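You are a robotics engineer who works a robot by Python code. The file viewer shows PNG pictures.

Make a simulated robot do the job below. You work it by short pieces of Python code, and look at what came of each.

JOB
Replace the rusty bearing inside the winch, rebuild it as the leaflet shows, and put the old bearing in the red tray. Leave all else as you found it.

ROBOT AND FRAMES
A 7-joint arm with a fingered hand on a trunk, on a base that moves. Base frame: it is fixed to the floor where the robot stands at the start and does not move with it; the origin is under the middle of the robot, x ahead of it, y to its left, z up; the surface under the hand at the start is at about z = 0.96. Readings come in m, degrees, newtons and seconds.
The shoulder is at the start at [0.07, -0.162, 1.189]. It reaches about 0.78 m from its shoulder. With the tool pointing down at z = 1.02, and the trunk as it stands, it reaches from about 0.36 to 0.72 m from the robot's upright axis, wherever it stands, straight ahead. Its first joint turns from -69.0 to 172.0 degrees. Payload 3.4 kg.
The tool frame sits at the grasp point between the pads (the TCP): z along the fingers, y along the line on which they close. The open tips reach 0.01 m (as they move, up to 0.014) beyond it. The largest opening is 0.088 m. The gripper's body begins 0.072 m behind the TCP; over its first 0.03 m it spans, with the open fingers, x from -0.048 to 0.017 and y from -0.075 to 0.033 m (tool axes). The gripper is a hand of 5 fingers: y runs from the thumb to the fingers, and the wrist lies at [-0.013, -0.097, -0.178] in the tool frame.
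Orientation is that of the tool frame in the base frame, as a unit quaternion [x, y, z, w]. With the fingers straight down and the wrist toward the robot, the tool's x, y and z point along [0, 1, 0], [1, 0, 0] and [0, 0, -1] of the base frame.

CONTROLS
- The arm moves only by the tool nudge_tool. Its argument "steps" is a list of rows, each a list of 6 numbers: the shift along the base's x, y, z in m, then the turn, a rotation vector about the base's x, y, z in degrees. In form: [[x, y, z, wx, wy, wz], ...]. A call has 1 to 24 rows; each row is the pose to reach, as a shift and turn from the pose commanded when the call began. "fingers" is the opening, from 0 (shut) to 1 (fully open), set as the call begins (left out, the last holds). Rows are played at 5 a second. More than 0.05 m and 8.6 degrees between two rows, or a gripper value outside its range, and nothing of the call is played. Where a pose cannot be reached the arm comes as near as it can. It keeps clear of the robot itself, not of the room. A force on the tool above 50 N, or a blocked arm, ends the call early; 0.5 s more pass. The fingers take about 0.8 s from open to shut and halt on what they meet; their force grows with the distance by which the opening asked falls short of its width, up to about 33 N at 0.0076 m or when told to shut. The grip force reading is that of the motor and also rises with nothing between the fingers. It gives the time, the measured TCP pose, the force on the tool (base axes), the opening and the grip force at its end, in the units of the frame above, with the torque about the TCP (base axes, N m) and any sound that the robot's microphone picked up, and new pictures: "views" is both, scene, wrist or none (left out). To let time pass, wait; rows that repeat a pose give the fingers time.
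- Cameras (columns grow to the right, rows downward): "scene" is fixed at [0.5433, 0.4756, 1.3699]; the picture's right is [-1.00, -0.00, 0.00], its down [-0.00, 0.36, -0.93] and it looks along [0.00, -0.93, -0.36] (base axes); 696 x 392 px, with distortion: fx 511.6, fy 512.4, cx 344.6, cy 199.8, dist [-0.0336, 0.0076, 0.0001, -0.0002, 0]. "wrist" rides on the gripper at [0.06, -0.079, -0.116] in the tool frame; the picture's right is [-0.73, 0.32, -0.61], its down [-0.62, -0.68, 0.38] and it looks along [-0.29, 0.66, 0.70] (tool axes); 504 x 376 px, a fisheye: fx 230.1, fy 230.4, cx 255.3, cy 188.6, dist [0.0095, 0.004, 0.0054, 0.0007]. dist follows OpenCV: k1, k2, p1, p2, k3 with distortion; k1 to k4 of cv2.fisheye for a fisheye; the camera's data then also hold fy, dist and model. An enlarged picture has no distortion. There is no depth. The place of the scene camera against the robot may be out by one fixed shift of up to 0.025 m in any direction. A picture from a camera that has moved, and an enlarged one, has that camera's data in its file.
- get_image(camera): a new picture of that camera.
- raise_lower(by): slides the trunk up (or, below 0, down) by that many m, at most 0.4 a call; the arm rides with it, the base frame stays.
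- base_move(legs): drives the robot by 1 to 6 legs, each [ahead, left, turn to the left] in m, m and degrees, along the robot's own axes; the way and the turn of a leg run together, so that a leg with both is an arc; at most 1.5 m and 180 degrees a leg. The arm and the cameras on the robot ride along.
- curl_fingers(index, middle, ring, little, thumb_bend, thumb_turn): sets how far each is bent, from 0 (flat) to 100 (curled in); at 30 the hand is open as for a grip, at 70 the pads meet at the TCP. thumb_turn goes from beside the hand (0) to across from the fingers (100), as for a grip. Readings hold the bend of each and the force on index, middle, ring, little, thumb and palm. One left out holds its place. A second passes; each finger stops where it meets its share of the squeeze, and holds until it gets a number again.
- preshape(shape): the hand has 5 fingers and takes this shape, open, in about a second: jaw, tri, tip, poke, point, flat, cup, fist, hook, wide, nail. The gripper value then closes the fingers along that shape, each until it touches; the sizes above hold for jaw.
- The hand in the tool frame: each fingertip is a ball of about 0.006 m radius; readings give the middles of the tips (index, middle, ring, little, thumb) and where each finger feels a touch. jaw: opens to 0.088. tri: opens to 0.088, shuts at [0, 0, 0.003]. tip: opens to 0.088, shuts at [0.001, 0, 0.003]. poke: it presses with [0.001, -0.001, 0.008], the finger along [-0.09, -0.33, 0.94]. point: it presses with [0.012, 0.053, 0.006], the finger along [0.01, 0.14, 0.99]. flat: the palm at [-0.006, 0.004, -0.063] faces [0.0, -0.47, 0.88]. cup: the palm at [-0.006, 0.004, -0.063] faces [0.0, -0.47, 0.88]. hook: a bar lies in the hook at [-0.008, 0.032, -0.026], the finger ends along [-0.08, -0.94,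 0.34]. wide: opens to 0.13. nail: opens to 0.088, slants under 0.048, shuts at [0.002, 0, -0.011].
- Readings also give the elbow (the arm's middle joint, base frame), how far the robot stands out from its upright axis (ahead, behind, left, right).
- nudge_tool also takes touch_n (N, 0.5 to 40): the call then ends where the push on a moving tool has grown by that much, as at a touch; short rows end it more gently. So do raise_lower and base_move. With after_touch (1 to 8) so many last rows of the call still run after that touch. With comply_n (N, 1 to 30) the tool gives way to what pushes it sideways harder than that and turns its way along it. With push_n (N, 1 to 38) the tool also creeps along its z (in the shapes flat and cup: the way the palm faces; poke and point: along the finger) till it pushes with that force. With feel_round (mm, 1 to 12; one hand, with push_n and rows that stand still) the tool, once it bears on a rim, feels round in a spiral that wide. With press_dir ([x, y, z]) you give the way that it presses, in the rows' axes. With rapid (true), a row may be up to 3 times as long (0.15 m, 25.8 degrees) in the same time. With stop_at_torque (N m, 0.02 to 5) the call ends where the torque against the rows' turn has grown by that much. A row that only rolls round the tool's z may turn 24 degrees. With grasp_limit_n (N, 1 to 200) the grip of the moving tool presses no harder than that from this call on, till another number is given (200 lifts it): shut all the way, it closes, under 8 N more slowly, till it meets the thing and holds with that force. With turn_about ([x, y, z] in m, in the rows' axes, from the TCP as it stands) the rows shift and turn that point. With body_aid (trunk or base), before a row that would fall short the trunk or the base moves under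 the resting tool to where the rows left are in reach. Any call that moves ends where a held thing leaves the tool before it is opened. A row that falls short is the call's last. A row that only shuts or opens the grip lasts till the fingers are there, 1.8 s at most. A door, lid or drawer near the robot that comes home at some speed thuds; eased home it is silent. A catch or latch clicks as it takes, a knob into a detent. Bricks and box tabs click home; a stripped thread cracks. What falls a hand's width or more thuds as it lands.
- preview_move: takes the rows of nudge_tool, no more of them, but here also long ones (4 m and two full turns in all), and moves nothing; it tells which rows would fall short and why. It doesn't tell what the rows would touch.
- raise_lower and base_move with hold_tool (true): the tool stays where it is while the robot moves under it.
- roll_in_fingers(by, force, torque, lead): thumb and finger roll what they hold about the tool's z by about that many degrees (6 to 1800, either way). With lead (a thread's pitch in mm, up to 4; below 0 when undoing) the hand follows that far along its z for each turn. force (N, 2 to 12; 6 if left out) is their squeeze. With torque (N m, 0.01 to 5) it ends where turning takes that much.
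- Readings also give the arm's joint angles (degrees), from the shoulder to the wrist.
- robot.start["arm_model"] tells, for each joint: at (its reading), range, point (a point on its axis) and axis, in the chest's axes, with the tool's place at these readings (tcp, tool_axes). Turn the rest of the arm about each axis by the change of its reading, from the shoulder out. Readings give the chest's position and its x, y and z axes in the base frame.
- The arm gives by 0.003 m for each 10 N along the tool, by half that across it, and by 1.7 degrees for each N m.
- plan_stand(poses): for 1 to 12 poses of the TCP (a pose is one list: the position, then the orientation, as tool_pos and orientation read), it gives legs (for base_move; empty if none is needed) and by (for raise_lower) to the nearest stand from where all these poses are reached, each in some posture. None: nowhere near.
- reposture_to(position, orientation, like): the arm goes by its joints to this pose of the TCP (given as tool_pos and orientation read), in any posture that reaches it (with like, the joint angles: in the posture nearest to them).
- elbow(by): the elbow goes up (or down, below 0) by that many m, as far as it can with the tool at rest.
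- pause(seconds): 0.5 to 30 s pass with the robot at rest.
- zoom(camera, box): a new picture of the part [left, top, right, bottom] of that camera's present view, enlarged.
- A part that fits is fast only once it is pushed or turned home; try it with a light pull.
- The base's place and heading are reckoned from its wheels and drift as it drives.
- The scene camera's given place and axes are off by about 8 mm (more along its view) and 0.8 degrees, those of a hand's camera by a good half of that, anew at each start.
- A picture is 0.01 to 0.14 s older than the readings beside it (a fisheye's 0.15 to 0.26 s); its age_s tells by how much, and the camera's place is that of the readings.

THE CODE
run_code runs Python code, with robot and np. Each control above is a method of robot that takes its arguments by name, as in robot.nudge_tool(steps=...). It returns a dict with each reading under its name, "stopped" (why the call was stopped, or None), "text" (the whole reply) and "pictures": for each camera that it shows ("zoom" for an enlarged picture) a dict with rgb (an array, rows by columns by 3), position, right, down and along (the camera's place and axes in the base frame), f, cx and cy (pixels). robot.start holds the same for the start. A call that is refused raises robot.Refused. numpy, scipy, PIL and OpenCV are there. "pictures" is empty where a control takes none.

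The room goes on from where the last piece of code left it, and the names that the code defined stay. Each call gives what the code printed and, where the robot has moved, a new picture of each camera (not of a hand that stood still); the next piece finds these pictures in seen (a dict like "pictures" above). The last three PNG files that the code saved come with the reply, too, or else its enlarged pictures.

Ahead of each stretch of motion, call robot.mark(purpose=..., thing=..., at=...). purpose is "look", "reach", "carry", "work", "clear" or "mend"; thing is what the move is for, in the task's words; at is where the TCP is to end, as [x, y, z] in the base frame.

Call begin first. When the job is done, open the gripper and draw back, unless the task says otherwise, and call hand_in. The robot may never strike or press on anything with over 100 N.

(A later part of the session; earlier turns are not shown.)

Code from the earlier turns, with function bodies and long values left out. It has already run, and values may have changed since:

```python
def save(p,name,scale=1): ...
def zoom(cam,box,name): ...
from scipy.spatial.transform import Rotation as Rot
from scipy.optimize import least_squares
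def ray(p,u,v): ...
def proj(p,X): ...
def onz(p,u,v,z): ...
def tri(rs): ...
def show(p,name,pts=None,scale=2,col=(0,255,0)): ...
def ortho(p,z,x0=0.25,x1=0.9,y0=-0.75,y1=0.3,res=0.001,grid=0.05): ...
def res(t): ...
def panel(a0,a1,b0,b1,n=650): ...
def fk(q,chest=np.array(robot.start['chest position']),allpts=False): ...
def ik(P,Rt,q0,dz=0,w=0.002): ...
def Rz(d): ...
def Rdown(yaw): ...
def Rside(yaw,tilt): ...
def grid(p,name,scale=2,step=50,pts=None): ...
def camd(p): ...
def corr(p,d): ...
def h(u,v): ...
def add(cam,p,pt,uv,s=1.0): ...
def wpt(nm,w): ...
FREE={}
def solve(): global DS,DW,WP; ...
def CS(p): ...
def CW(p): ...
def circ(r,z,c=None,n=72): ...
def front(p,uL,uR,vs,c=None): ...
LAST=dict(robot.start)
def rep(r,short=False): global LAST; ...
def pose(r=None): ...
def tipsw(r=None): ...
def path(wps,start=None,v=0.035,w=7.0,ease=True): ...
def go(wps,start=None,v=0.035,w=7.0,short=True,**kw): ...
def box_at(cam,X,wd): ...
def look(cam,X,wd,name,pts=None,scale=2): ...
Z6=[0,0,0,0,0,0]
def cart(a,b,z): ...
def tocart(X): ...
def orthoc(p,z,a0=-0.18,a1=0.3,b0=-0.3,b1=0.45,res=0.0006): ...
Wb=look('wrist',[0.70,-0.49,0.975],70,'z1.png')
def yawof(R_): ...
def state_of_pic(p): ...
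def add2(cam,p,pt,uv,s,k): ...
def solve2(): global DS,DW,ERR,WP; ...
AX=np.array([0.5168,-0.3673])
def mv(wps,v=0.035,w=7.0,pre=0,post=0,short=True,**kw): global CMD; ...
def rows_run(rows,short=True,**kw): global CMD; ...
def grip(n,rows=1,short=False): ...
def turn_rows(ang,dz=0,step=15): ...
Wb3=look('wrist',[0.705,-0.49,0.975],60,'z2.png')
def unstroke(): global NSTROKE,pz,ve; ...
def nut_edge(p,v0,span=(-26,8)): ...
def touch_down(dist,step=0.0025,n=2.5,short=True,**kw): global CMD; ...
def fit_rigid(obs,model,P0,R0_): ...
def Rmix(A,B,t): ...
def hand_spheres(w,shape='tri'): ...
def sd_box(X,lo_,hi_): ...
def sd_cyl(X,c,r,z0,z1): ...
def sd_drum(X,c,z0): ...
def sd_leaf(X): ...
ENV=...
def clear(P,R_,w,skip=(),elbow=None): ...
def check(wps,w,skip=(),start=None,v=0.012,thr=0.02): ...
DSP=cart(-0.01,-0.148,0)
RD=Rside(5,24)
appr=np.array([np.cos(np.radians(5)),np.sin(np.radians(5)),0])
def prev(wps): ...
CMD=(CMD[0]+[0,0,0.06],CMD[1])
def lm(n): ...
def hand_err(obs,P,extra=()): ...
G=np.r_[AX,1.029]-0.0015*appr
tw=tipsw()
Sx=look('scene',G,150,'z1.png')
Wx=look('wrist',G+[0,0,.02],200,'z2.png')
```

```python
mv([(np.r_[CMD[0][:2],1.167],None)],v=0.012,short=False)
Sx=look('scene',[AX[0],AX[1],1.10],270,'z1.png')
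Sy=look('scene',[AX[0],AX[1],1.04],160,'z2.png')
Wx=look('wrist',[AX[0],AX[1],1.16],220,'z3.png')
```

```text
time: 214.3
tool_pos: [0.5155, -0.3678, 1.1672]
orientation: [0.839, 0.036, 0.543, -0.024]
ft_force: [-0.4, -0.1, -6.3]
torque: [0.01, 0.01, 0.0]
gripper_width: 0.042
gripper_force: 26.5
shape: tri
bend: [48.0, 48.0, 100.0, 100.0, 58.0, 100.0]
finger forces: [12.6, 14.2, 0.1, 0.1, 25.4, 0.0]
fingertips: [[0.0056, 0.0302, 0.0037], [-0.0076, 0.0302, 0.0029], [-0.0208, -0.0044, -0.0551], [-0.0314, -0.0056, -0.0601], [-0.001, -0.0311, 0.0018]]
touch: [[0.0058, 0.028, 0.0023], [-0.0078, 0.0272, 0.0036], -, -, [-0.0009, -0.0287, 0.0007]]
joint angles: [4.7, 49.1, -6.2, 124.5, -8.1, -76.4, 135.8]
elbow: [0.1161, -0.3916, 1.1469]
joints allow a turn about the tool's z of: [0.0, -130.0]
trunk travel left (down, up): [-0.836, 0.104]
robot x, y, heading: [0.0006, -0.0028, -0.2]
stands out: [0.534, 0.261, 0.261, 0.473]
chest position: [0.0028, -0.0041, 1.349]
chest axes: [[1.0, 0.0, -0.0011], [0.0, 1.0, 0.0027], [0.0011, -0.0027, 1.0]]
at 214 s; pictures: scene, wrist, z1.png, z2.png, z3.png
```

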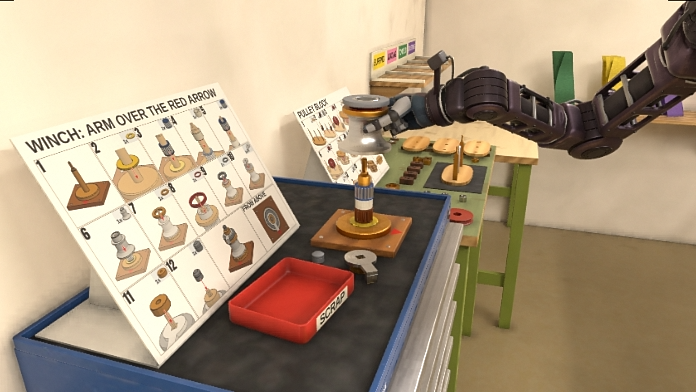

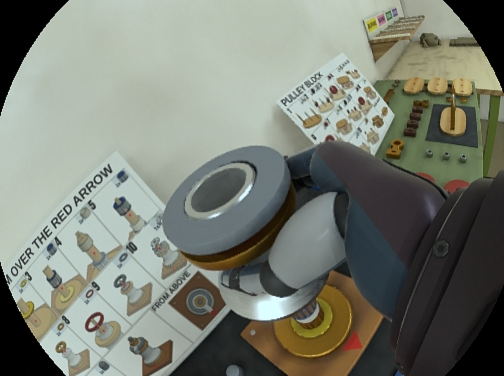

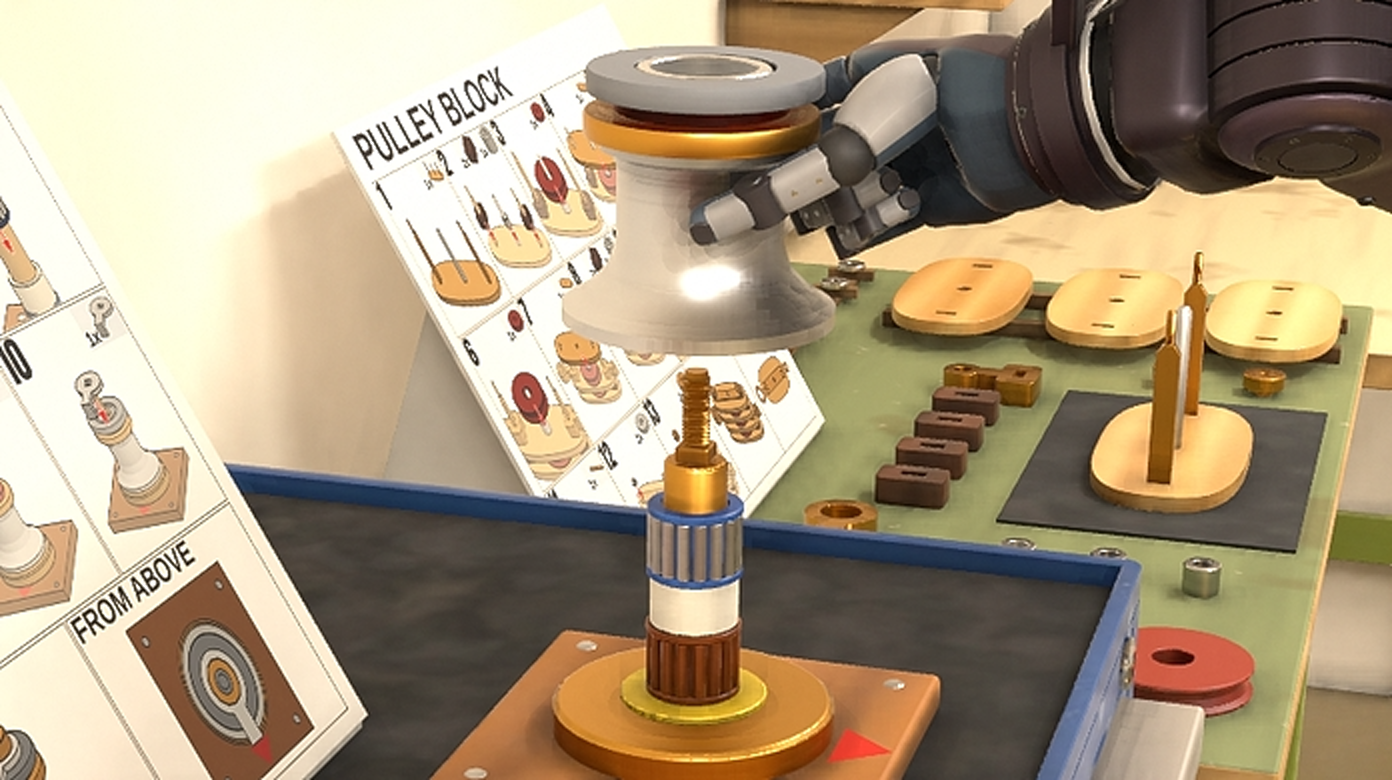

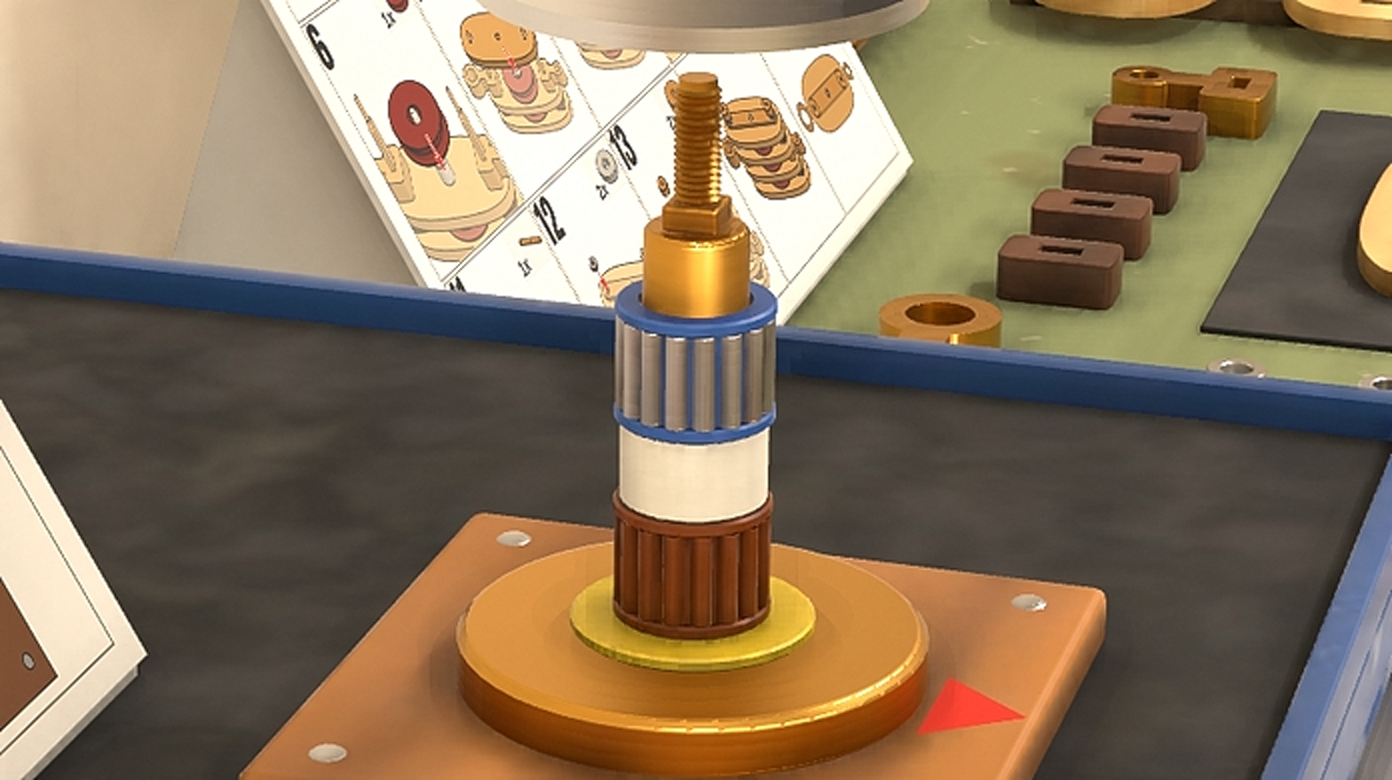

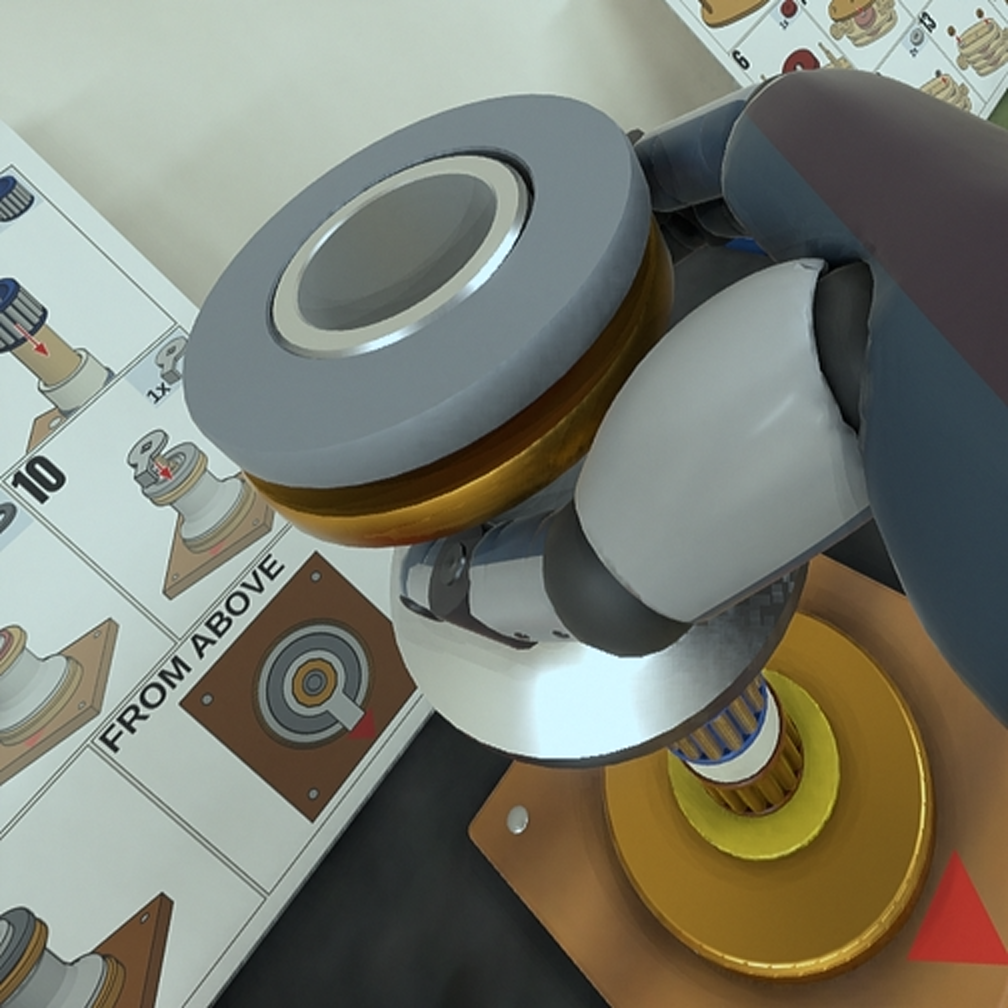

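```python
W_drumup,S_drumup=Wx,Sx; DRUM_UP=(CMD[0].copy(),CMD[1].copy())
print('upper',front(Sy,614,778,[335,443]),'\nspacer',front(Sy,619,770,[443,522]),'\nrusty',front(Sy,613,774,[531,640]),'\nwasher',front(Sy,570,817,[662,671]),'\nspindle',front(Sy,644,750,[248]))
DSP=cart(-0.02,-0.148,0)-0.0015*appr
robot.mark(purpose='carry',thing='drum of the winch',at=[float(x) for x in DSP+[0,0,1.0]])
wps=[(cart(-0.008,-0.06,1.167),None),(cart(-0.018,-0.125,1.14),None),(DSP+[0,0,1.09],None),(DSP+[0,0,1.012],None,0.018)]
check(wps+[(DSP+[0,0,0.998],None)],0.055,skip=('drum',))
mv(wps,v=0.022,short=False)
Sx=look('scene',DSP+[0,0,1.0],180,'z1.png')
```

```text
upper ('dia 0.0337', array([ 0.5164, -0.367 ]), [np.float64(1.0581), np.float64(1.035)]) 
spacer ('dia 0.0313', array([ 0.5165, -0.367 ]), [np.float64(1.0345), np.float64(1.0173)]) 
rusty ('dia 0.0337', array([ 0.5165, -0.367 ]), [np.float64(1.0158), np.float64(0.9916)]) 
washer ('dia 0.0518', array([ 0.5164, -0.367 ]), [np.float64(0.9908), np.float64(0.9888)]) 
spindle ('dia 0.0214', array([ 0.5165, -0.367 ]), [np.float64(1.0744)])
{'cart': (0.0163, 0.96), 'rimF': (0.0125, 0.96), 'rimR': (0.0176, 0.96)}
time: 218.3
tool_pos: [0.4486, -0.5013, 1.0141]
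orientation: [0.839, 0.033, 0.543, -0.024]
ft_force: [0.4, 0.1, -6.7]
torque: [-0.01, 0.02, -0.02]
gripper_width: 0.0421
gripper_force: 26.0
shape: tri
bend: [48.0, 48.0, 100.0, 100.0, 59.0, 100.0]
finger forces: [12.3, 14.1, 0.0, 0.0, 24.8, 0.0]
fingertips: [[0.0071, 0.0303, 0.0036], [-0.0066, 0.0311, 0.0032], [-0.0208, -0.0044, -0.0551], [-0.0314, -0.0056, -0.0601], [-0.0021, -0.0306, 0.002]]
touch: [[0.0058, 0.0283, 0.0021], [-0.0079, 0.0272, 0.0039], -, -, [-0.0017, -0.0282, 0.0016]]
joint angles: [-18.9, 39.7, 14.5, 95.8, -18.1, -30.3, 140.9]
elbow: [0.0197, -0.3638, 1.1206]
joints allow a turn about the tool's z of: [180.0, -110.0]
trunk travel left (down, up): [-0.836, 0.104]
robot x, y, heading: [0.0006, -0.0028, -0.2]
stands out: [0.467, 0.261, 0.261, 0.562]
chest position: [0.0006, -0.0034, 1.3505]
chest axes: [[1.0, 0.0, -0.0005], [0.0, 1.0, 0.0031], [0.0005, -0.0031, 1.0]]
at 218 s; pictures: scene, wrist, z1.png
```

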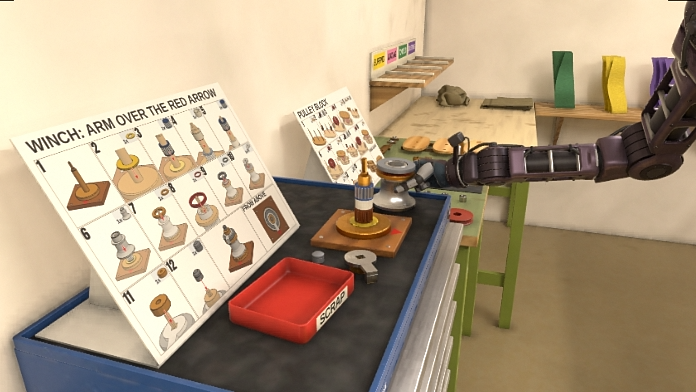

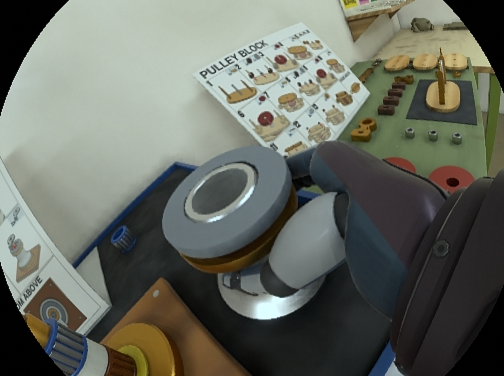

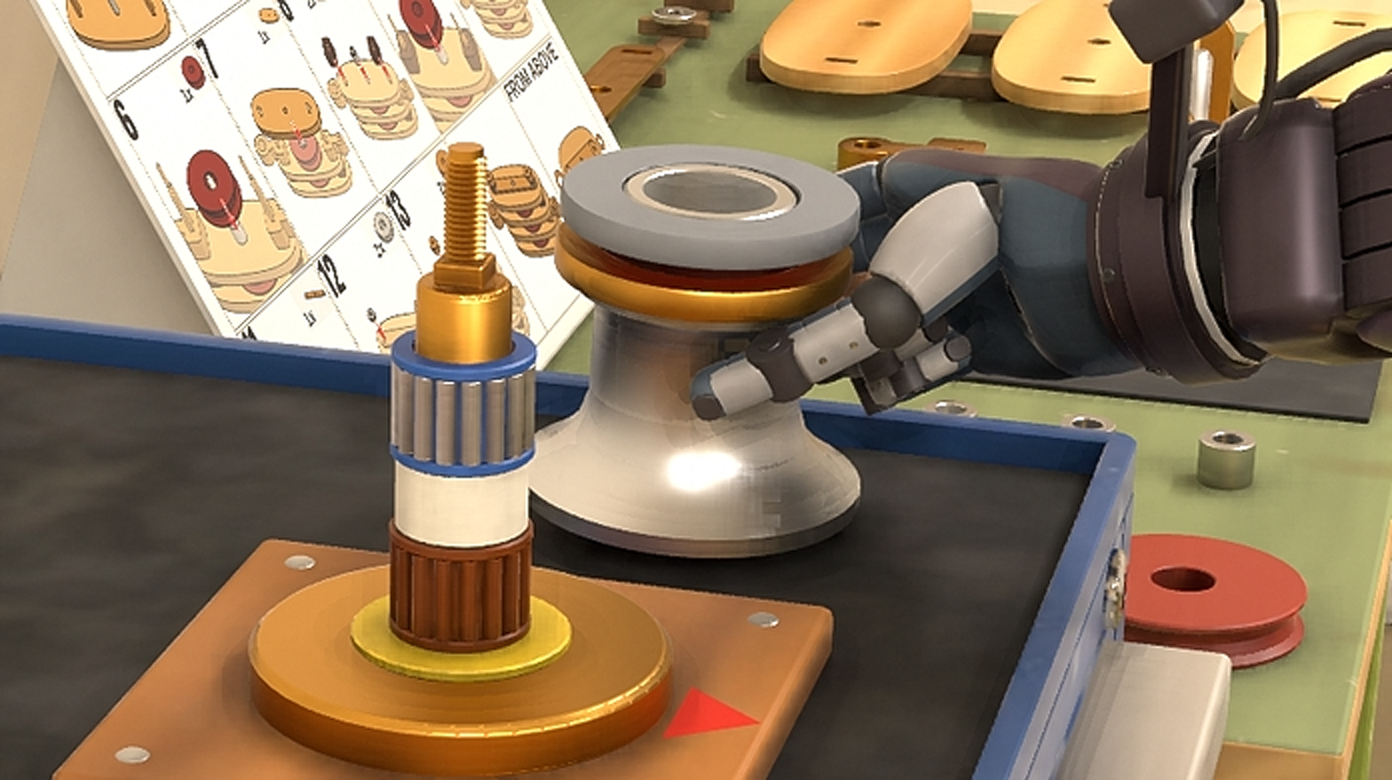

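```python
r=touch_down(0.02,0.0025,6.0,short=False)
Sx=look('scene',DSP+[0,0,1.0],180,'z1.png')
Wb4=look('wrist',[0.705,-0.49,0.975],60,'z2.png')
```

```text
time: 220.4
tool_pos: [0.4497, -0.5026, 1.0009]
orientation: [0.839, 0.034, 0.542, -0.022]
ft_force: [0.3, -0.3, -4.1]
torque: [-0.1, 0.01, 0.02]
gripper_width: 0.042
gripper_force: 26.7
shape: tri
bend: [48.0, 48.0, 100.0, 100.0, 55.0, 99.0]
finger forces: [12.4, 13.7, 0.0, 0.1, 24.2, 0.0]
fingertips: [[0.0071, 0.0303, 0.0036], [-0.0064, 0.0294, 0.0034], [-0.0208, -0.0044, -0.0551], [-0.0314, -0.0056, -0.0601], [0.0014, -0.0309, 0.0037]]
touch: [[0.0075, 0.0277, 0.0027], [-0.0058, 0.0268, 0.0044], -, -, [0.0016, -0.0287, 0.0016]]
joint angles: [-17.5, 37.7, 14.4, 93.0, -19.9, -27.9, 140.3]
elbow: [0.0263, -0.3569, 1.1122]
joints allow a turn about the tool's z of: [170.0, -110.0]
trunk travel left (down, up): [-0.836, 0.104]
robot x, y, heading: [0.0006, -0.0028, -0.2]
stands out: [0.468, 0.261, 0.261, 0.562]
chest position: [-0.0005, -0.0044, 1.3498]
chest axes: [[1.0, 0.0, -0.0003], [0.0, 1.0, 0.0026], [0.0003, -0.0026, 1.0]]
stopped in row 8: the force on the tool changed by as much as was asked; the commanded pose now lies on the row's line, as far along as the tool got
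at 220 s; pictures: scene, wrist, z1.png, z2.png
```

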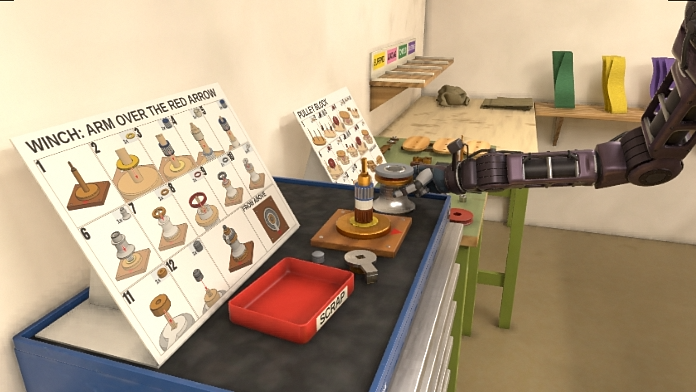

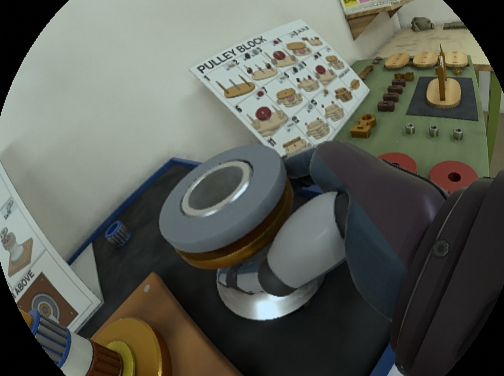

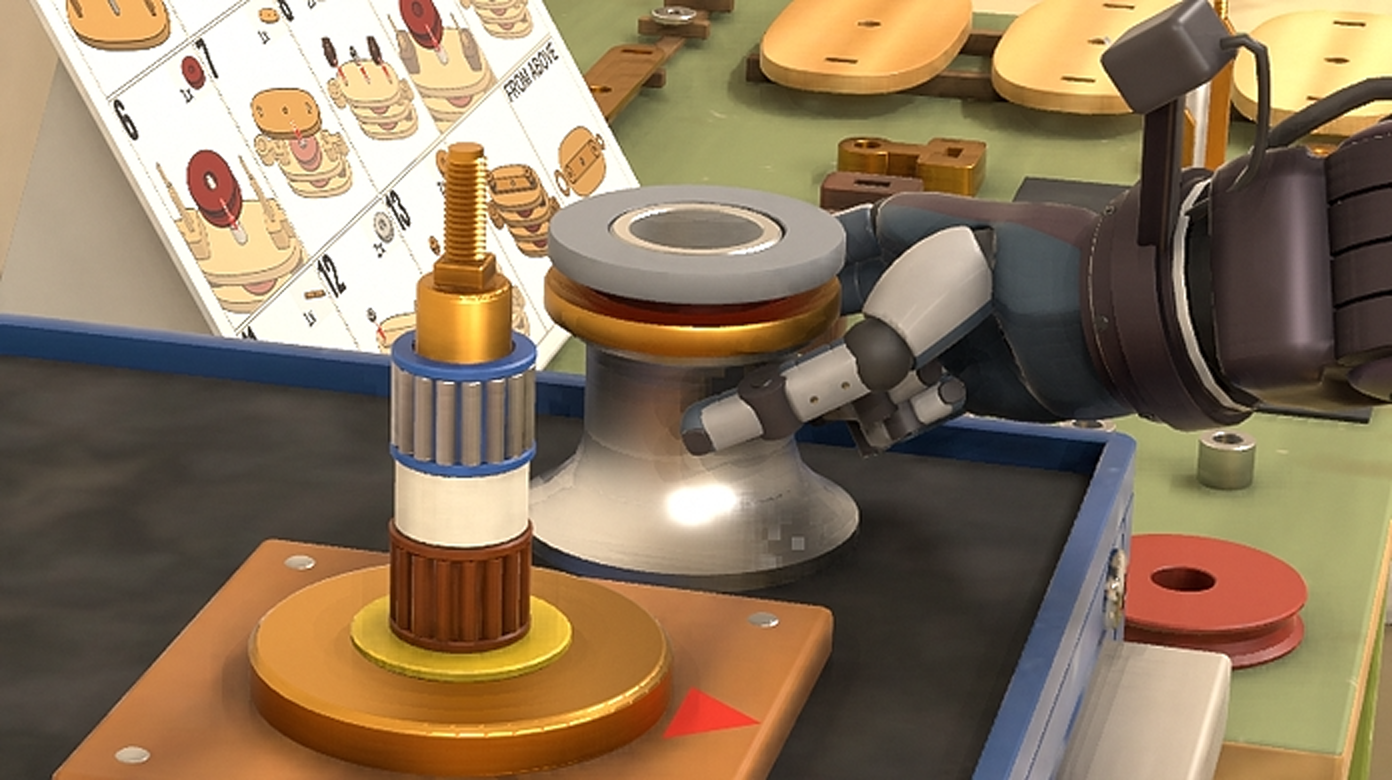

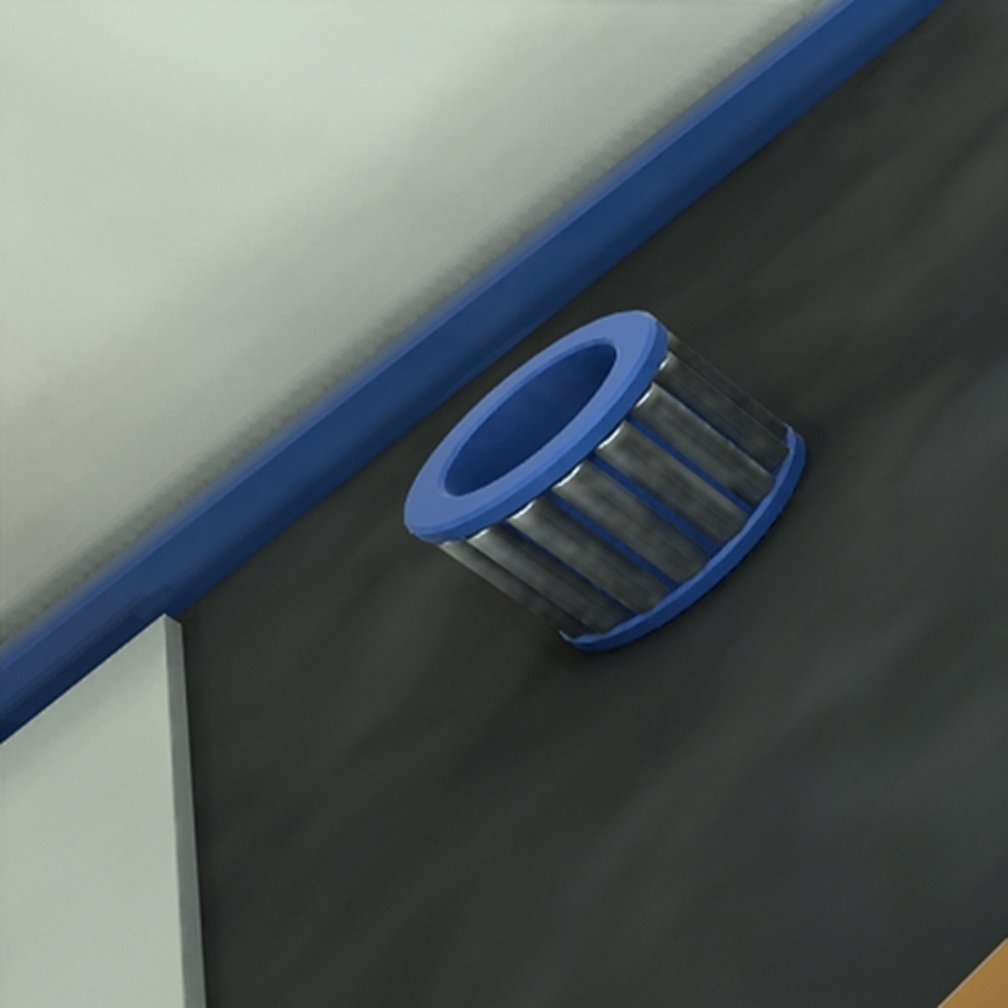

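```python
DRUM_PUT=(CMD[0]+[0,0,-0.001],CMD[1].copy()); DRUMC=tocart(DSP+0.0015*appr)[:2]
ENV['drum']=lambda X:sd_drum(X,DRUMC,0.961)
ENV['stack']=lambda X:sd_cyl(X,(0,0),.017,.99,1.06)
_hs=hand_spheres
def hand_spheres(w,shape=None):
    H=_hs(w); shape=shape or SHAPE
    ex=[(-0.035,0.022,-0.03,0.008)]
    if shape=='tip':
        H=H[~((H[:,0]<-0.005)&(H[:,0]>-0.009)&(H[:,1]>0.0245)&(H[:,2]>-0.034))].copy()
        H[(H[:,0]==0.007),0]=0.0
        ex+=[(-0.007,y,-0.033,0.0075) for y in (0.003,0.015,0.027)]
    return np.vstack([H,ex])
SHAPE='tri'
robot.mark(purpose='clear',thing='drum of the winch',at=[float(x) for x in CMD[0]-0.085*appr+[0,0.02,0.04]])
P=CMD[0]
w1=[(P-0.045*appr+[0,0,0.003],None,0.02),(P-0.075*appr+[0,0.005,0.022],None),(P-0.08*appr+[0,0.03,0.05],Rside(8,32))]
check(w1,0.075)
rows_run([[0,0,-0.001,0,0,0]]*2+path(w1,CMD,0.03),fingers=0.85)
Sd=look('scene',DSP+[0,0,1.0],150,'z3.png')
rep(robot.preshape(shape='tip'),True); SHAPE='tip'
RB=Rside(15,55); apb=np.array([np.cos(np.radians(15)),np.sin(np.radians(15)),0])
def tcp_for(tipc,R_): return np.array(tipc)-0.003*R_[:,2]
GU=tcp_for([AX[0],AX[1],1.049],RB)
robot.mark(purpose='reach',thing='upper bearing',at=[float(x) for x in GU])
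w2=[(GU-0.085*apb+[0,0,0.015],Rside(13,50)),(GU-0.03*apb+[0,0,0.002],RB,0.025)]
check(w2+[(GU,RB)],0.056)
prev(w2+[(GU,RB),(GU+[0,0,.085],RB),(tcp_for(cart(-.072,.305,.976),Rside(30,55)),Rside(30,55))])
mv([w[:2] for w in w2],v=0.028,fingers=0.65,short=False)
tw=tipsw()
Sx=look('scene',GU-0.01*apb,130,'z1.png',tw[[0,4]])
Wx=look('wrist',GU+[0,0,0.01],200,'z2.png',np.vstack([tw[[0,4]],circ(.0168,1.0595,AX,36)]))
```

```text
{'cart': (0.0127, 0.0), 'rimF': (0.0078, 0.2), 'rimR': (0.0102, 0.2), 'drum': (0.0088, 0.0)}
t 222.8 pos [0.3693, -0.4793, 1.048] F [-0.3, -0.7, -0.2] T [0.02, -0.04, 0.02] w 0.0757 ff [0.1, 0.1, 0.1, 0.1, 0.1, 0.1] stop None
t 223.7 pos [0.3698, -0.4795, 1.0475] F [-0.4, -0.5, 1.2] T [0.0, -0.02, -0.02] w 0.08 ff [0.0, 0.0, 0.1, 0.0, 0.1, 0.0] stop None
{'spindle': (0.0081, 0.93), 'drum': (0.011, 0.2), 'stack': (0.009, 0.93)}
Traceback (most recent call last):
  File "code53", line 28, in <module>
    prev(w2+[(GU,RB),(GU+[0,0,.085],RB),(tcp_for(cart(-.072,.305,.976),Rside(30,55)),Rside(30,55))])
    ~~~~^^^^^^^^^^^^^^^^^^^^^^^^^^^^^^^^^^^^^^^^^^^^^^^^^^^^^^^^^^^^^^^^^^^^^^^^^^^^^^^^^^^^^^^^^^^^
  File "code45", line 10, in prev
    st=CMD; rows=[[float(x) for x in np.r_[np.array(P)-st[0],np.degrees(Rot.from_matrix(R_@st[1].T).as_rotvec())]] for P,R_ in wps]
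                                                                                                                       ^^^^
ValueError: too many values to unpack (expected 2)
at 224 s; pictures: scene, wrist, z3.png
```

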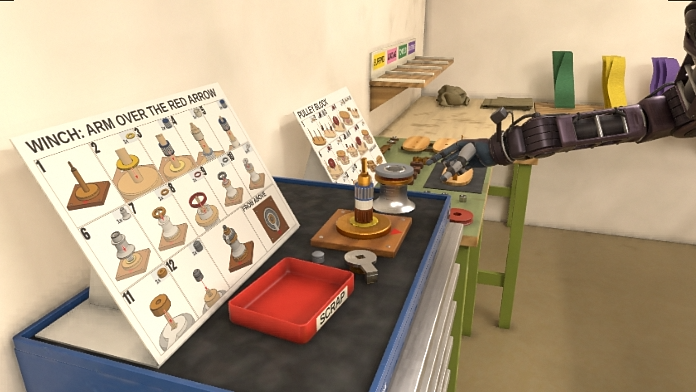

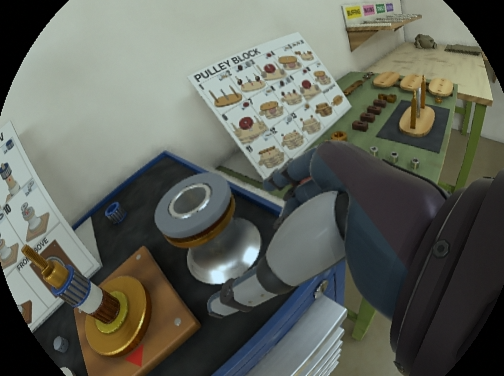

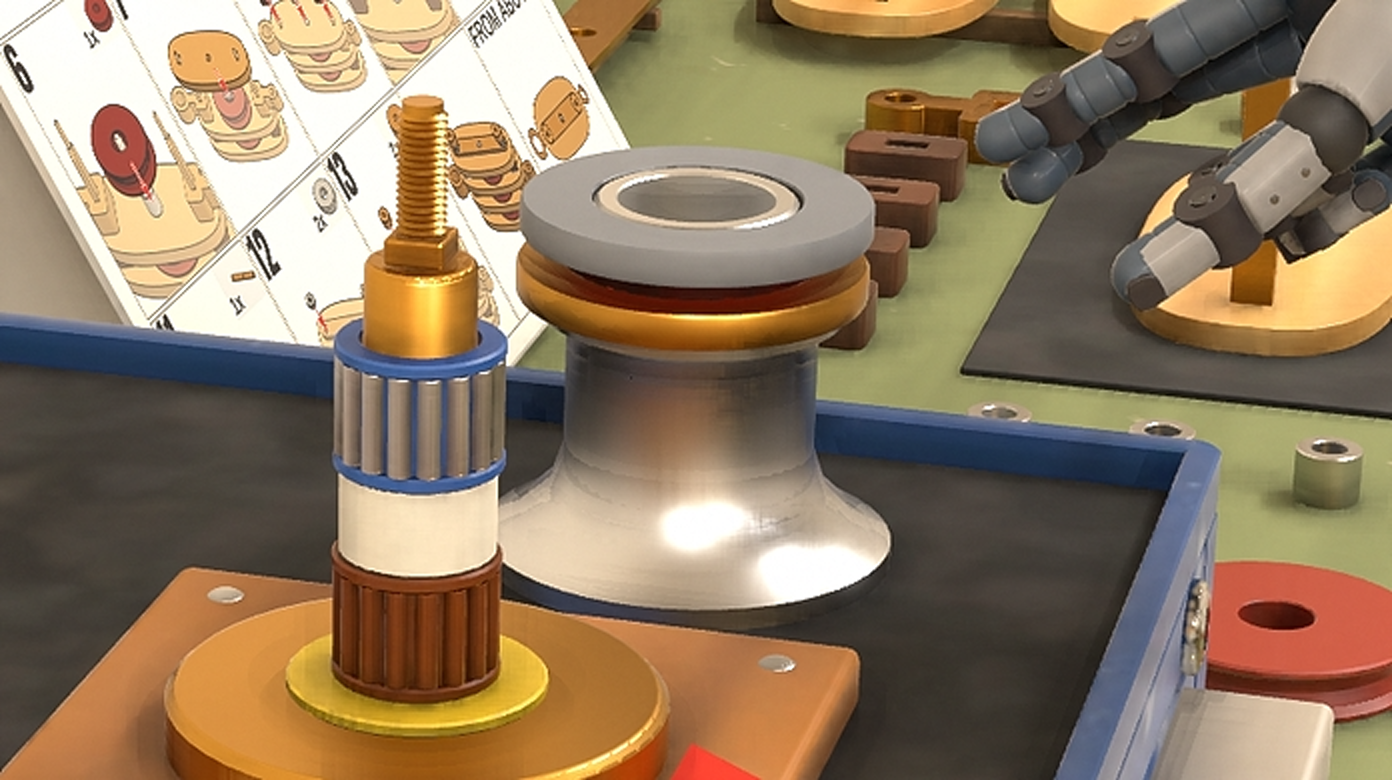

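```python
def prev(wps):
    st=CMD; rows=[[float(x) for x in np.r_[np.array(w[0])-st[0],np.degrees(Rot.from_matrix((w[1] if w[1] is not None else st[1])@st[1].T).as_rotvec())]] for w in wps]
    print(robot.preview_move(steps=rows)['text'].split('fingertips')[0])
w2=[(np.array([0.395,-0.425,1.062]),Rside(11,43)),(GU-0.08*apb+[0,0,0.012],Rside(14,52)),(GU-0.03*apb+[0,0,0.002],RB,0.025)]
check(w2+[(GU,RB)],0.056)
prev(w2+[(GU,RB),(GU+[0,0,.085],RB),(tcp_for(cart(-.072,.305,.976),Rside(30,55)),Rside(30,55))])
mv(w2,v=0.028,fingers=0.65,short=False)
tw=tipsw()
Sx=look('scene',GU-0.01*apb,130,'z1.png',tw[[0,4]])
Wx=look('wrist',GU+[0,0,0.01],200,'z2.png',np.vstack([tw[[0,4]],circ(.0168,1.0595,AX,36)]))
```

```text
{'spindle': (0.0081, 0.94), 'drum': (0.0183, 0.19), 'stack': (0.009, 0.94)}
would fall short: row 6 (row 6: joint 6, 7 at its end (1 is at the shoulder); short by 0.133 m and 6.0 degrees; another posture of the arm reaches the last pose; with body_aid the robot looks for a place from which the rows are in reach)

time: 229.1
tool_pos: [0.4865, -0.3766, 1.0513]
orientation: [0.946, 0.122, 0.298, -0.042]
ft_force: [-0.8, 0.3, 0.7]
torque: [0.02, -0.03, -0.01]
gripper_width: 0.0561
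gripper_force: 0.0
shape: tip
bend: [44.0, 93.0, 95.0, 96.0, 45.0, 99.0]
finger forces: [0.0, 0.1, 0.1, 0.0, 0.1, 0.1]
fingertips: [[0.0003, 0.0344, 0.0024], [-0.0067, -0.0026, -0.0396], [-0.0208, -0.006, -0.0459], [-0.0306, -0.0066, -0.0526], [0.0002, -0.0351, 0.0035]]
joint angles: [5.7, 57.6, -16.2, 115.1, 11.3, -77.2, 119.9]
elbow: [0.1134, -0.4167, 1.1816]
joints allow a turn about the tool's z of: [10.0, -360.0]
trunk travel left (down, up): [-0.836, 0.104]
robot x, y, heading: [0.0006, -0.0028, -0.2]
stands out: [0.506, 0.261, 0.261, 0.497]
chest position: [-0.0009, -0.0019, 1.3479]
chest axes: [[1.0, 0.0, -0.0002], [0.0, 1.0, 0.0022], [0.0002, -0.0022, 1.0]]
at 229 s; pictures: scene, wrist, z1.png, z2.png
```

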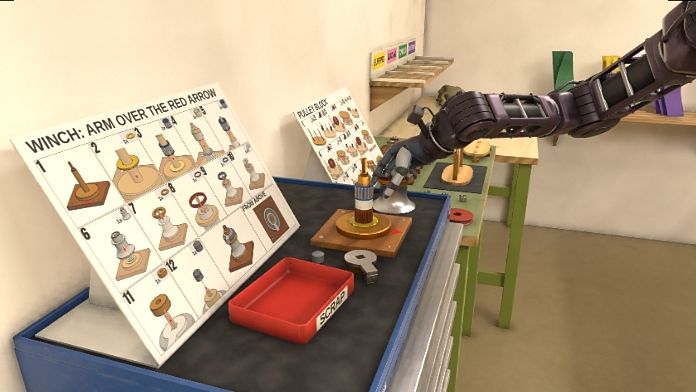

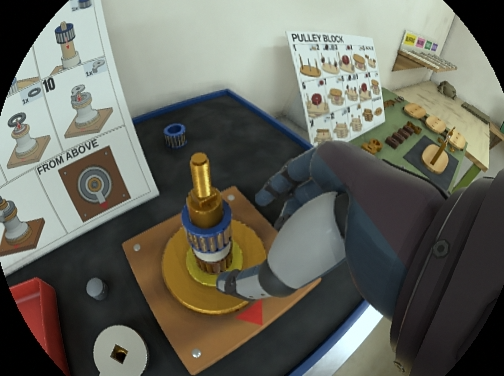

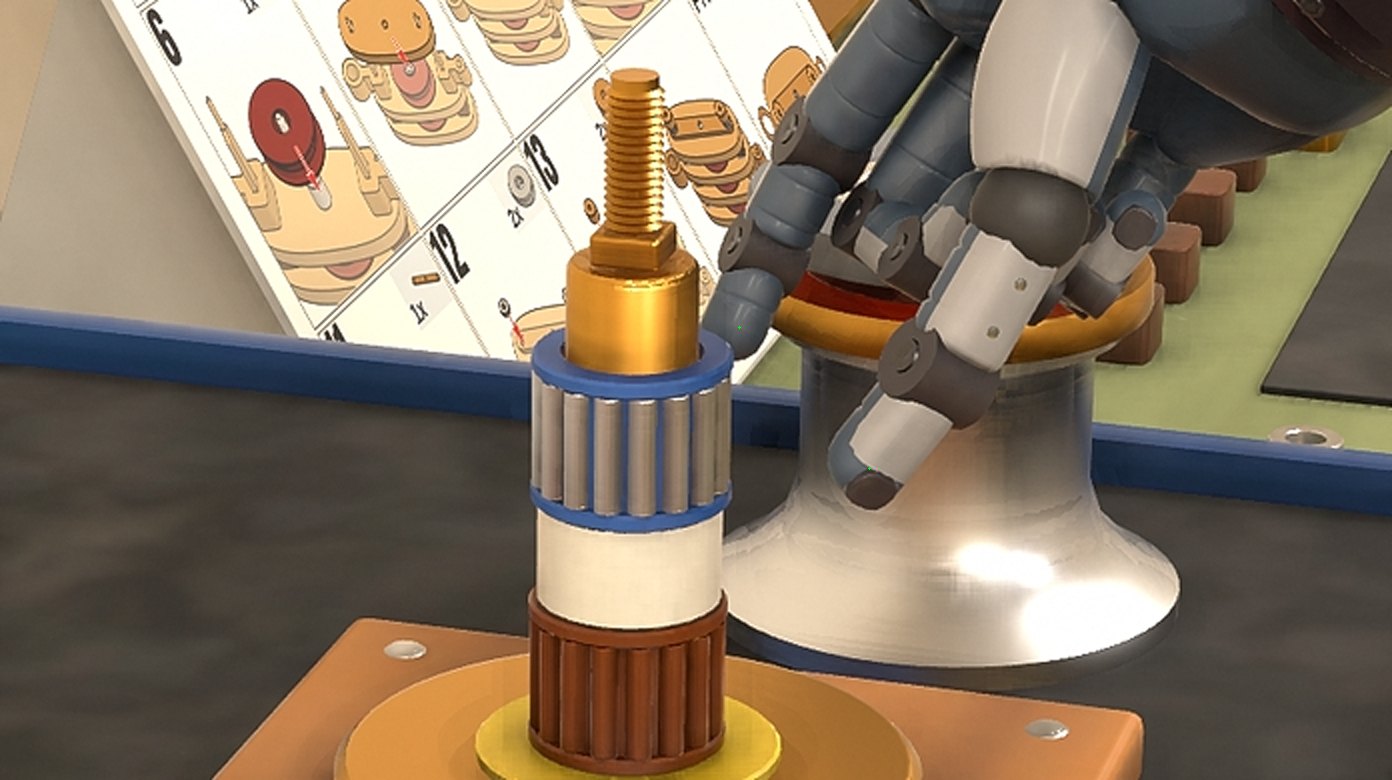

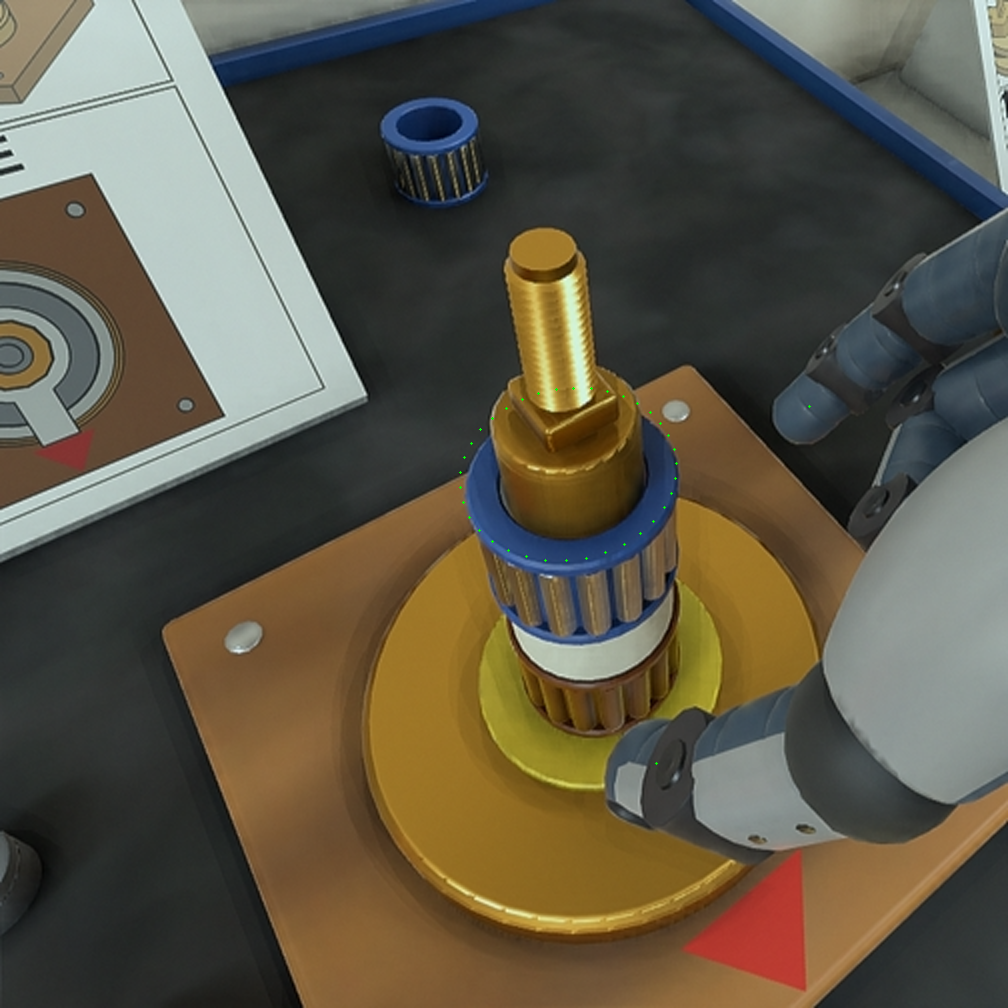

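```python
e=hand_err([(Wx,'A',(244,637)),(Wx,'D',(676,411)),(Wx,'stud',(542,248)),(Wx,'ar1',(682,950)),(Wx,'tip',(806,990)),(Wx,'ar2',(801,848))],pose()[0],[(Sx,tw[0],(738,321)),(Sx,tw[4],(868,459))])
print('reading',pose()[0],'pic',state_of_pic(Wx)[0],'CMD',CMD[0], 'true',state_of_pic(Wx)[0]+e[:3])
for yw in (45,60,72):
  for b in (0.24,0.305):
    Rp=Rside(yw,55); Pp=tcp_for(cart(-.072,b,.976),Rp)
    print(yw,b,{k:round(v,3) for k,v in clear(Pp,Rp,0.052).items() if v<0.015},ik(Pp,Rp,np.array(LAST['joint angles']),0.16)[0].round(0),end=' ')
    prev([(GU,RB),(GU+[0,0,.085],RB),(Pp+[0,0,.08],Rp),(Pp,Rp)])
print(tri([ray(CW(Wx),*h(429,124)),ray(CW(Wb),*h(540,428)),ray(CW(Wb3),*h(592,506)),ray(CW(Wb4),*h(531,419))]))
```

```text
err mm [0.6  0.42 1.4 ] deg [ 0.  -0.4  0. ] res [ 0.2  0.3 -0.1  0.2 -0.2 -0.1 -0.1 -0.8 -0.2 -0.2 -0.6  0.1 -0.9 -0.5 -0.9  0.6]
reading [ 0.4865 -0.3766  1.0513] pic [ 0.4871 -0.3756  1.0512] CMD [ 0.4862 -0.3755  1.0535] true [ 0.4877 -0.3751  1.0526]
45 0.24 {'cart': 0.008, 'rimF': 0.006, 'tray': 0.0} [  7.  11. -17. 108. -10. -67.  78.] every row is in reach

45 0.305 {'cart': 0.008, 'rimF': 0.006, 'tray': 0.0} [ 12.   3. -22. 101. -18. -68.  81.] every row is in reach

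60 0.24 {'cart': 0.008, 'rimF': 0.004, 'tray': -0.005, 'arm': 0.014} [ 20.  37. -42. 106.   9. -57.  94.] every row is in reach

60 0.305 {'cart': 0.008, 'rimF': 0.004, 'tray': -0.005} [ 24.  26. -44. 101.   4. -61.  92.] every row is in reach

72 0.24 {'cart': 0.008, 'rimF': 0.005, 'tray': -0.008} [ 25.  43. -48. 103.  22. -45.  84.] every row is in reach

72 0.305 {'cart': 0.008, 'rimF': 0.005, 'tray': -0.008} [ 32.  34. -53.  98.  17. -50.  88.] every row is in reach

(array([ 0.7028, -0.4894,  0.9843]), [0.0005127472378802738, 0.0028817351323807954, 0.0013822084663821582, 0.001647553453767036])
at 229 s; pictures: scene, wrist
```

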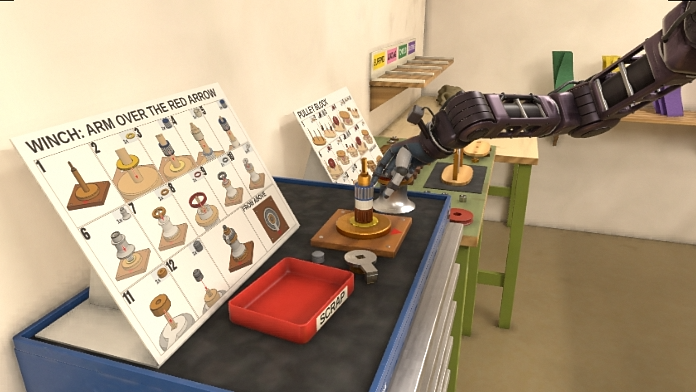

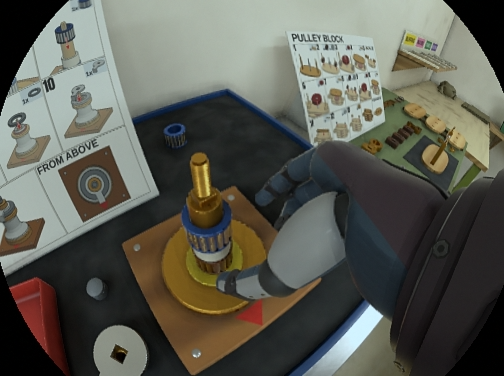

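```python
def sd_tray(X,hollow=False):
    L=(X-np.array([0.037,0.253,0]))@Rz(-7.3)
    o=sd_box(L,[-.066,-.078,.96],[.066,.078,.993])
    if hollow: return np.maximum(o,-sd_box(L,[-.062,-.074,.964],[.062,.074,1.2]))
    return o
ENV['tray']=sd_tray
cor=np.array([cart(*(np.array([0.037,0.253,0])+Rz(-7.3)@np.array([sa*.066,sb*.078,z]))) for sa in(-1,0,1) for sb in (-1,0,1) for z in (.961,.993) if (sa,sb)!=(0,0)])
look('scene',cart(0.0,0.25,.97),230,'z1.png',np.vstack([cor,[cart(a,b,z) for a,z in((-.117,.961),(-.117,.976),(-.131,.976)) for b in np.arange(0,.4,.02)]]))
res=[]
for yw in (15,25,35,45):
  Rp=Rside(yw,55)
  for b in (0.2,0.22,0.24,0.27,0.30,0.33,0.36):
    best=max((min(v for k,v in clear(tcp_for(cart(a,b,.972),Rp),Rp,0.046,('cart',)).items()),a) for a in np.arange(-.09,-.04,.003))
    Pp=tcp_for(cart(best[1],b,.972),Rp); q,e_=ik(Pp,Rp,np.array([10,10,-15,105,-15,-68,80.]),0.16); q2,e2=ik(Pp+[0,0,.05],Rp,q,0.16)
    print(yw,b,'clear %.4f a %.3f'%best,q.round(0),round(e_,3),round(e2,3))
```

```text
15 0.2 clear 0.0004 a -0.081 [  3. -11.  -5. 107. -42. -72.  88.] 0.0 0.0
15 0.22 clear 0.0064 a -0.069 [  6. -11.  -7. 102. -43. -72.  91.] 0.0 0.0
15 0.24 clear 0.0076 a -0.066 [  8. -13.  -9.  99. -45. -73.  93.] 0.0 0.0
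15 0.27 clear 0.0090 a -0.063 [ 11. -14. -11.  94. -48. -73.  97.] 0.0 0.0
15 0.3 clear 0.0099 a -0.060 [ 14. -16. -14.  88. -50. -74. 101.] 0.0 0.0
15 0.33 clear 0.0112 a -0.060 [ 17. -18. -16.  82. -52. -75. 106.] 0.0 0.0
15 0.36 clear 0.0134 a -0.057 [ 22. -19. -19.  74. -53. -76. 111.] 0.0 0.0
25 0.2 clear -0.0000 a -0.084 [  1.  -5.  -6. 111. -30. -70.  81.] 0.0 0.0
25 0.22 clear 0.0076 a -0.072 [  4.  -6.  -8. 106. -32. -70.  83.] 0.0 0.0
25 0.24 clear 0.0076 a -0.072 [  6.  -7. -10. 104. -35. -70.  85.] 0.0 0.0
25 0.27 clear 0.0093 a -0.069 [  8.  -9. -13.  99. -38. -71.  89.] 0.0 0.0
25 0.3 clear 0.0112 a -0.066 [ 12. -11. -16.  94. -41. -72.  93.] 0.0 0.0
25 0.33 clear 0.0131 a -0.063 [ 15. -13. -19.  88. -43. -72.  97.] 0.0 0.0
25 0.36 clear 0.0139 a -0.060 [ 19. -14. -22.  81. -44. -73. 102.] 0.0 0.0
35 0.2 clear 0.0005 a -0.072 [  2.   4.  -7. 110. -17. -68.  76.] 0.0 0.0
35 0.22 clear 0.0049 a -0.072 [  4.   2.  -9. 108. -20. -68.  77.] 0.0 0.0
35 0.24 clear 0.0061 a -0.072 [  5.  -0. -12. 106. -23. -68.  79.] 0.0 0.0
35 0.27 clear 0.0082 a -0.069 [  8.  -3. -15. 102. -26. -69.  82.] 0.0 0.0
35 0.3 clear 0.0091 a -0.066 [ 11.  -5. -18.  98. -29. -69.  86.] 0.0 0.0
35 0.33 clear 0.0111 a -0.066 [ 14.  -7. -21.  93. -32. -70.  90.] 0.0 0.0
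35 0.36 clear 0.0137 a -0.063 [ 18.  -8. -25.  87. -34. -70.  94.] 0.0 0.0
45 0.2 clear 0.0015 a -0.075 [  3.  17. -14. 111.  -4. -65.  78.] 0.0 0.0
45 0.22 clear 0.0030 a -0.075 [  5.  13. -14. 109.  -7. -66.  77.] 0.0 0.0
45 0.24 clear 0.0035 a -0.072 [  6.  10. -16. 107. -10. -66.  77.] 0.0 0.0
45 0.27 clear 0.0050 a -0.072 [  9.   6. -18. 104. -14. -67.  78.] 0.0 0.0
45 0.3 clear 0.0072 a -0.069 [ 12.   3. -21. 100. -17. -67.  81.] 0.0 0.0
45 0.33 clear 0.0090 a -0.066 [ 15.   1. -25.  95. -20. -67.  84.] 0.0 0.0
45 0.36 clear 0.0098 a -0.063 [ 19.  -1. -28.  90. -22. -67.  89.] 0.0 0.0
at 229 s; pictures: z1.png
```

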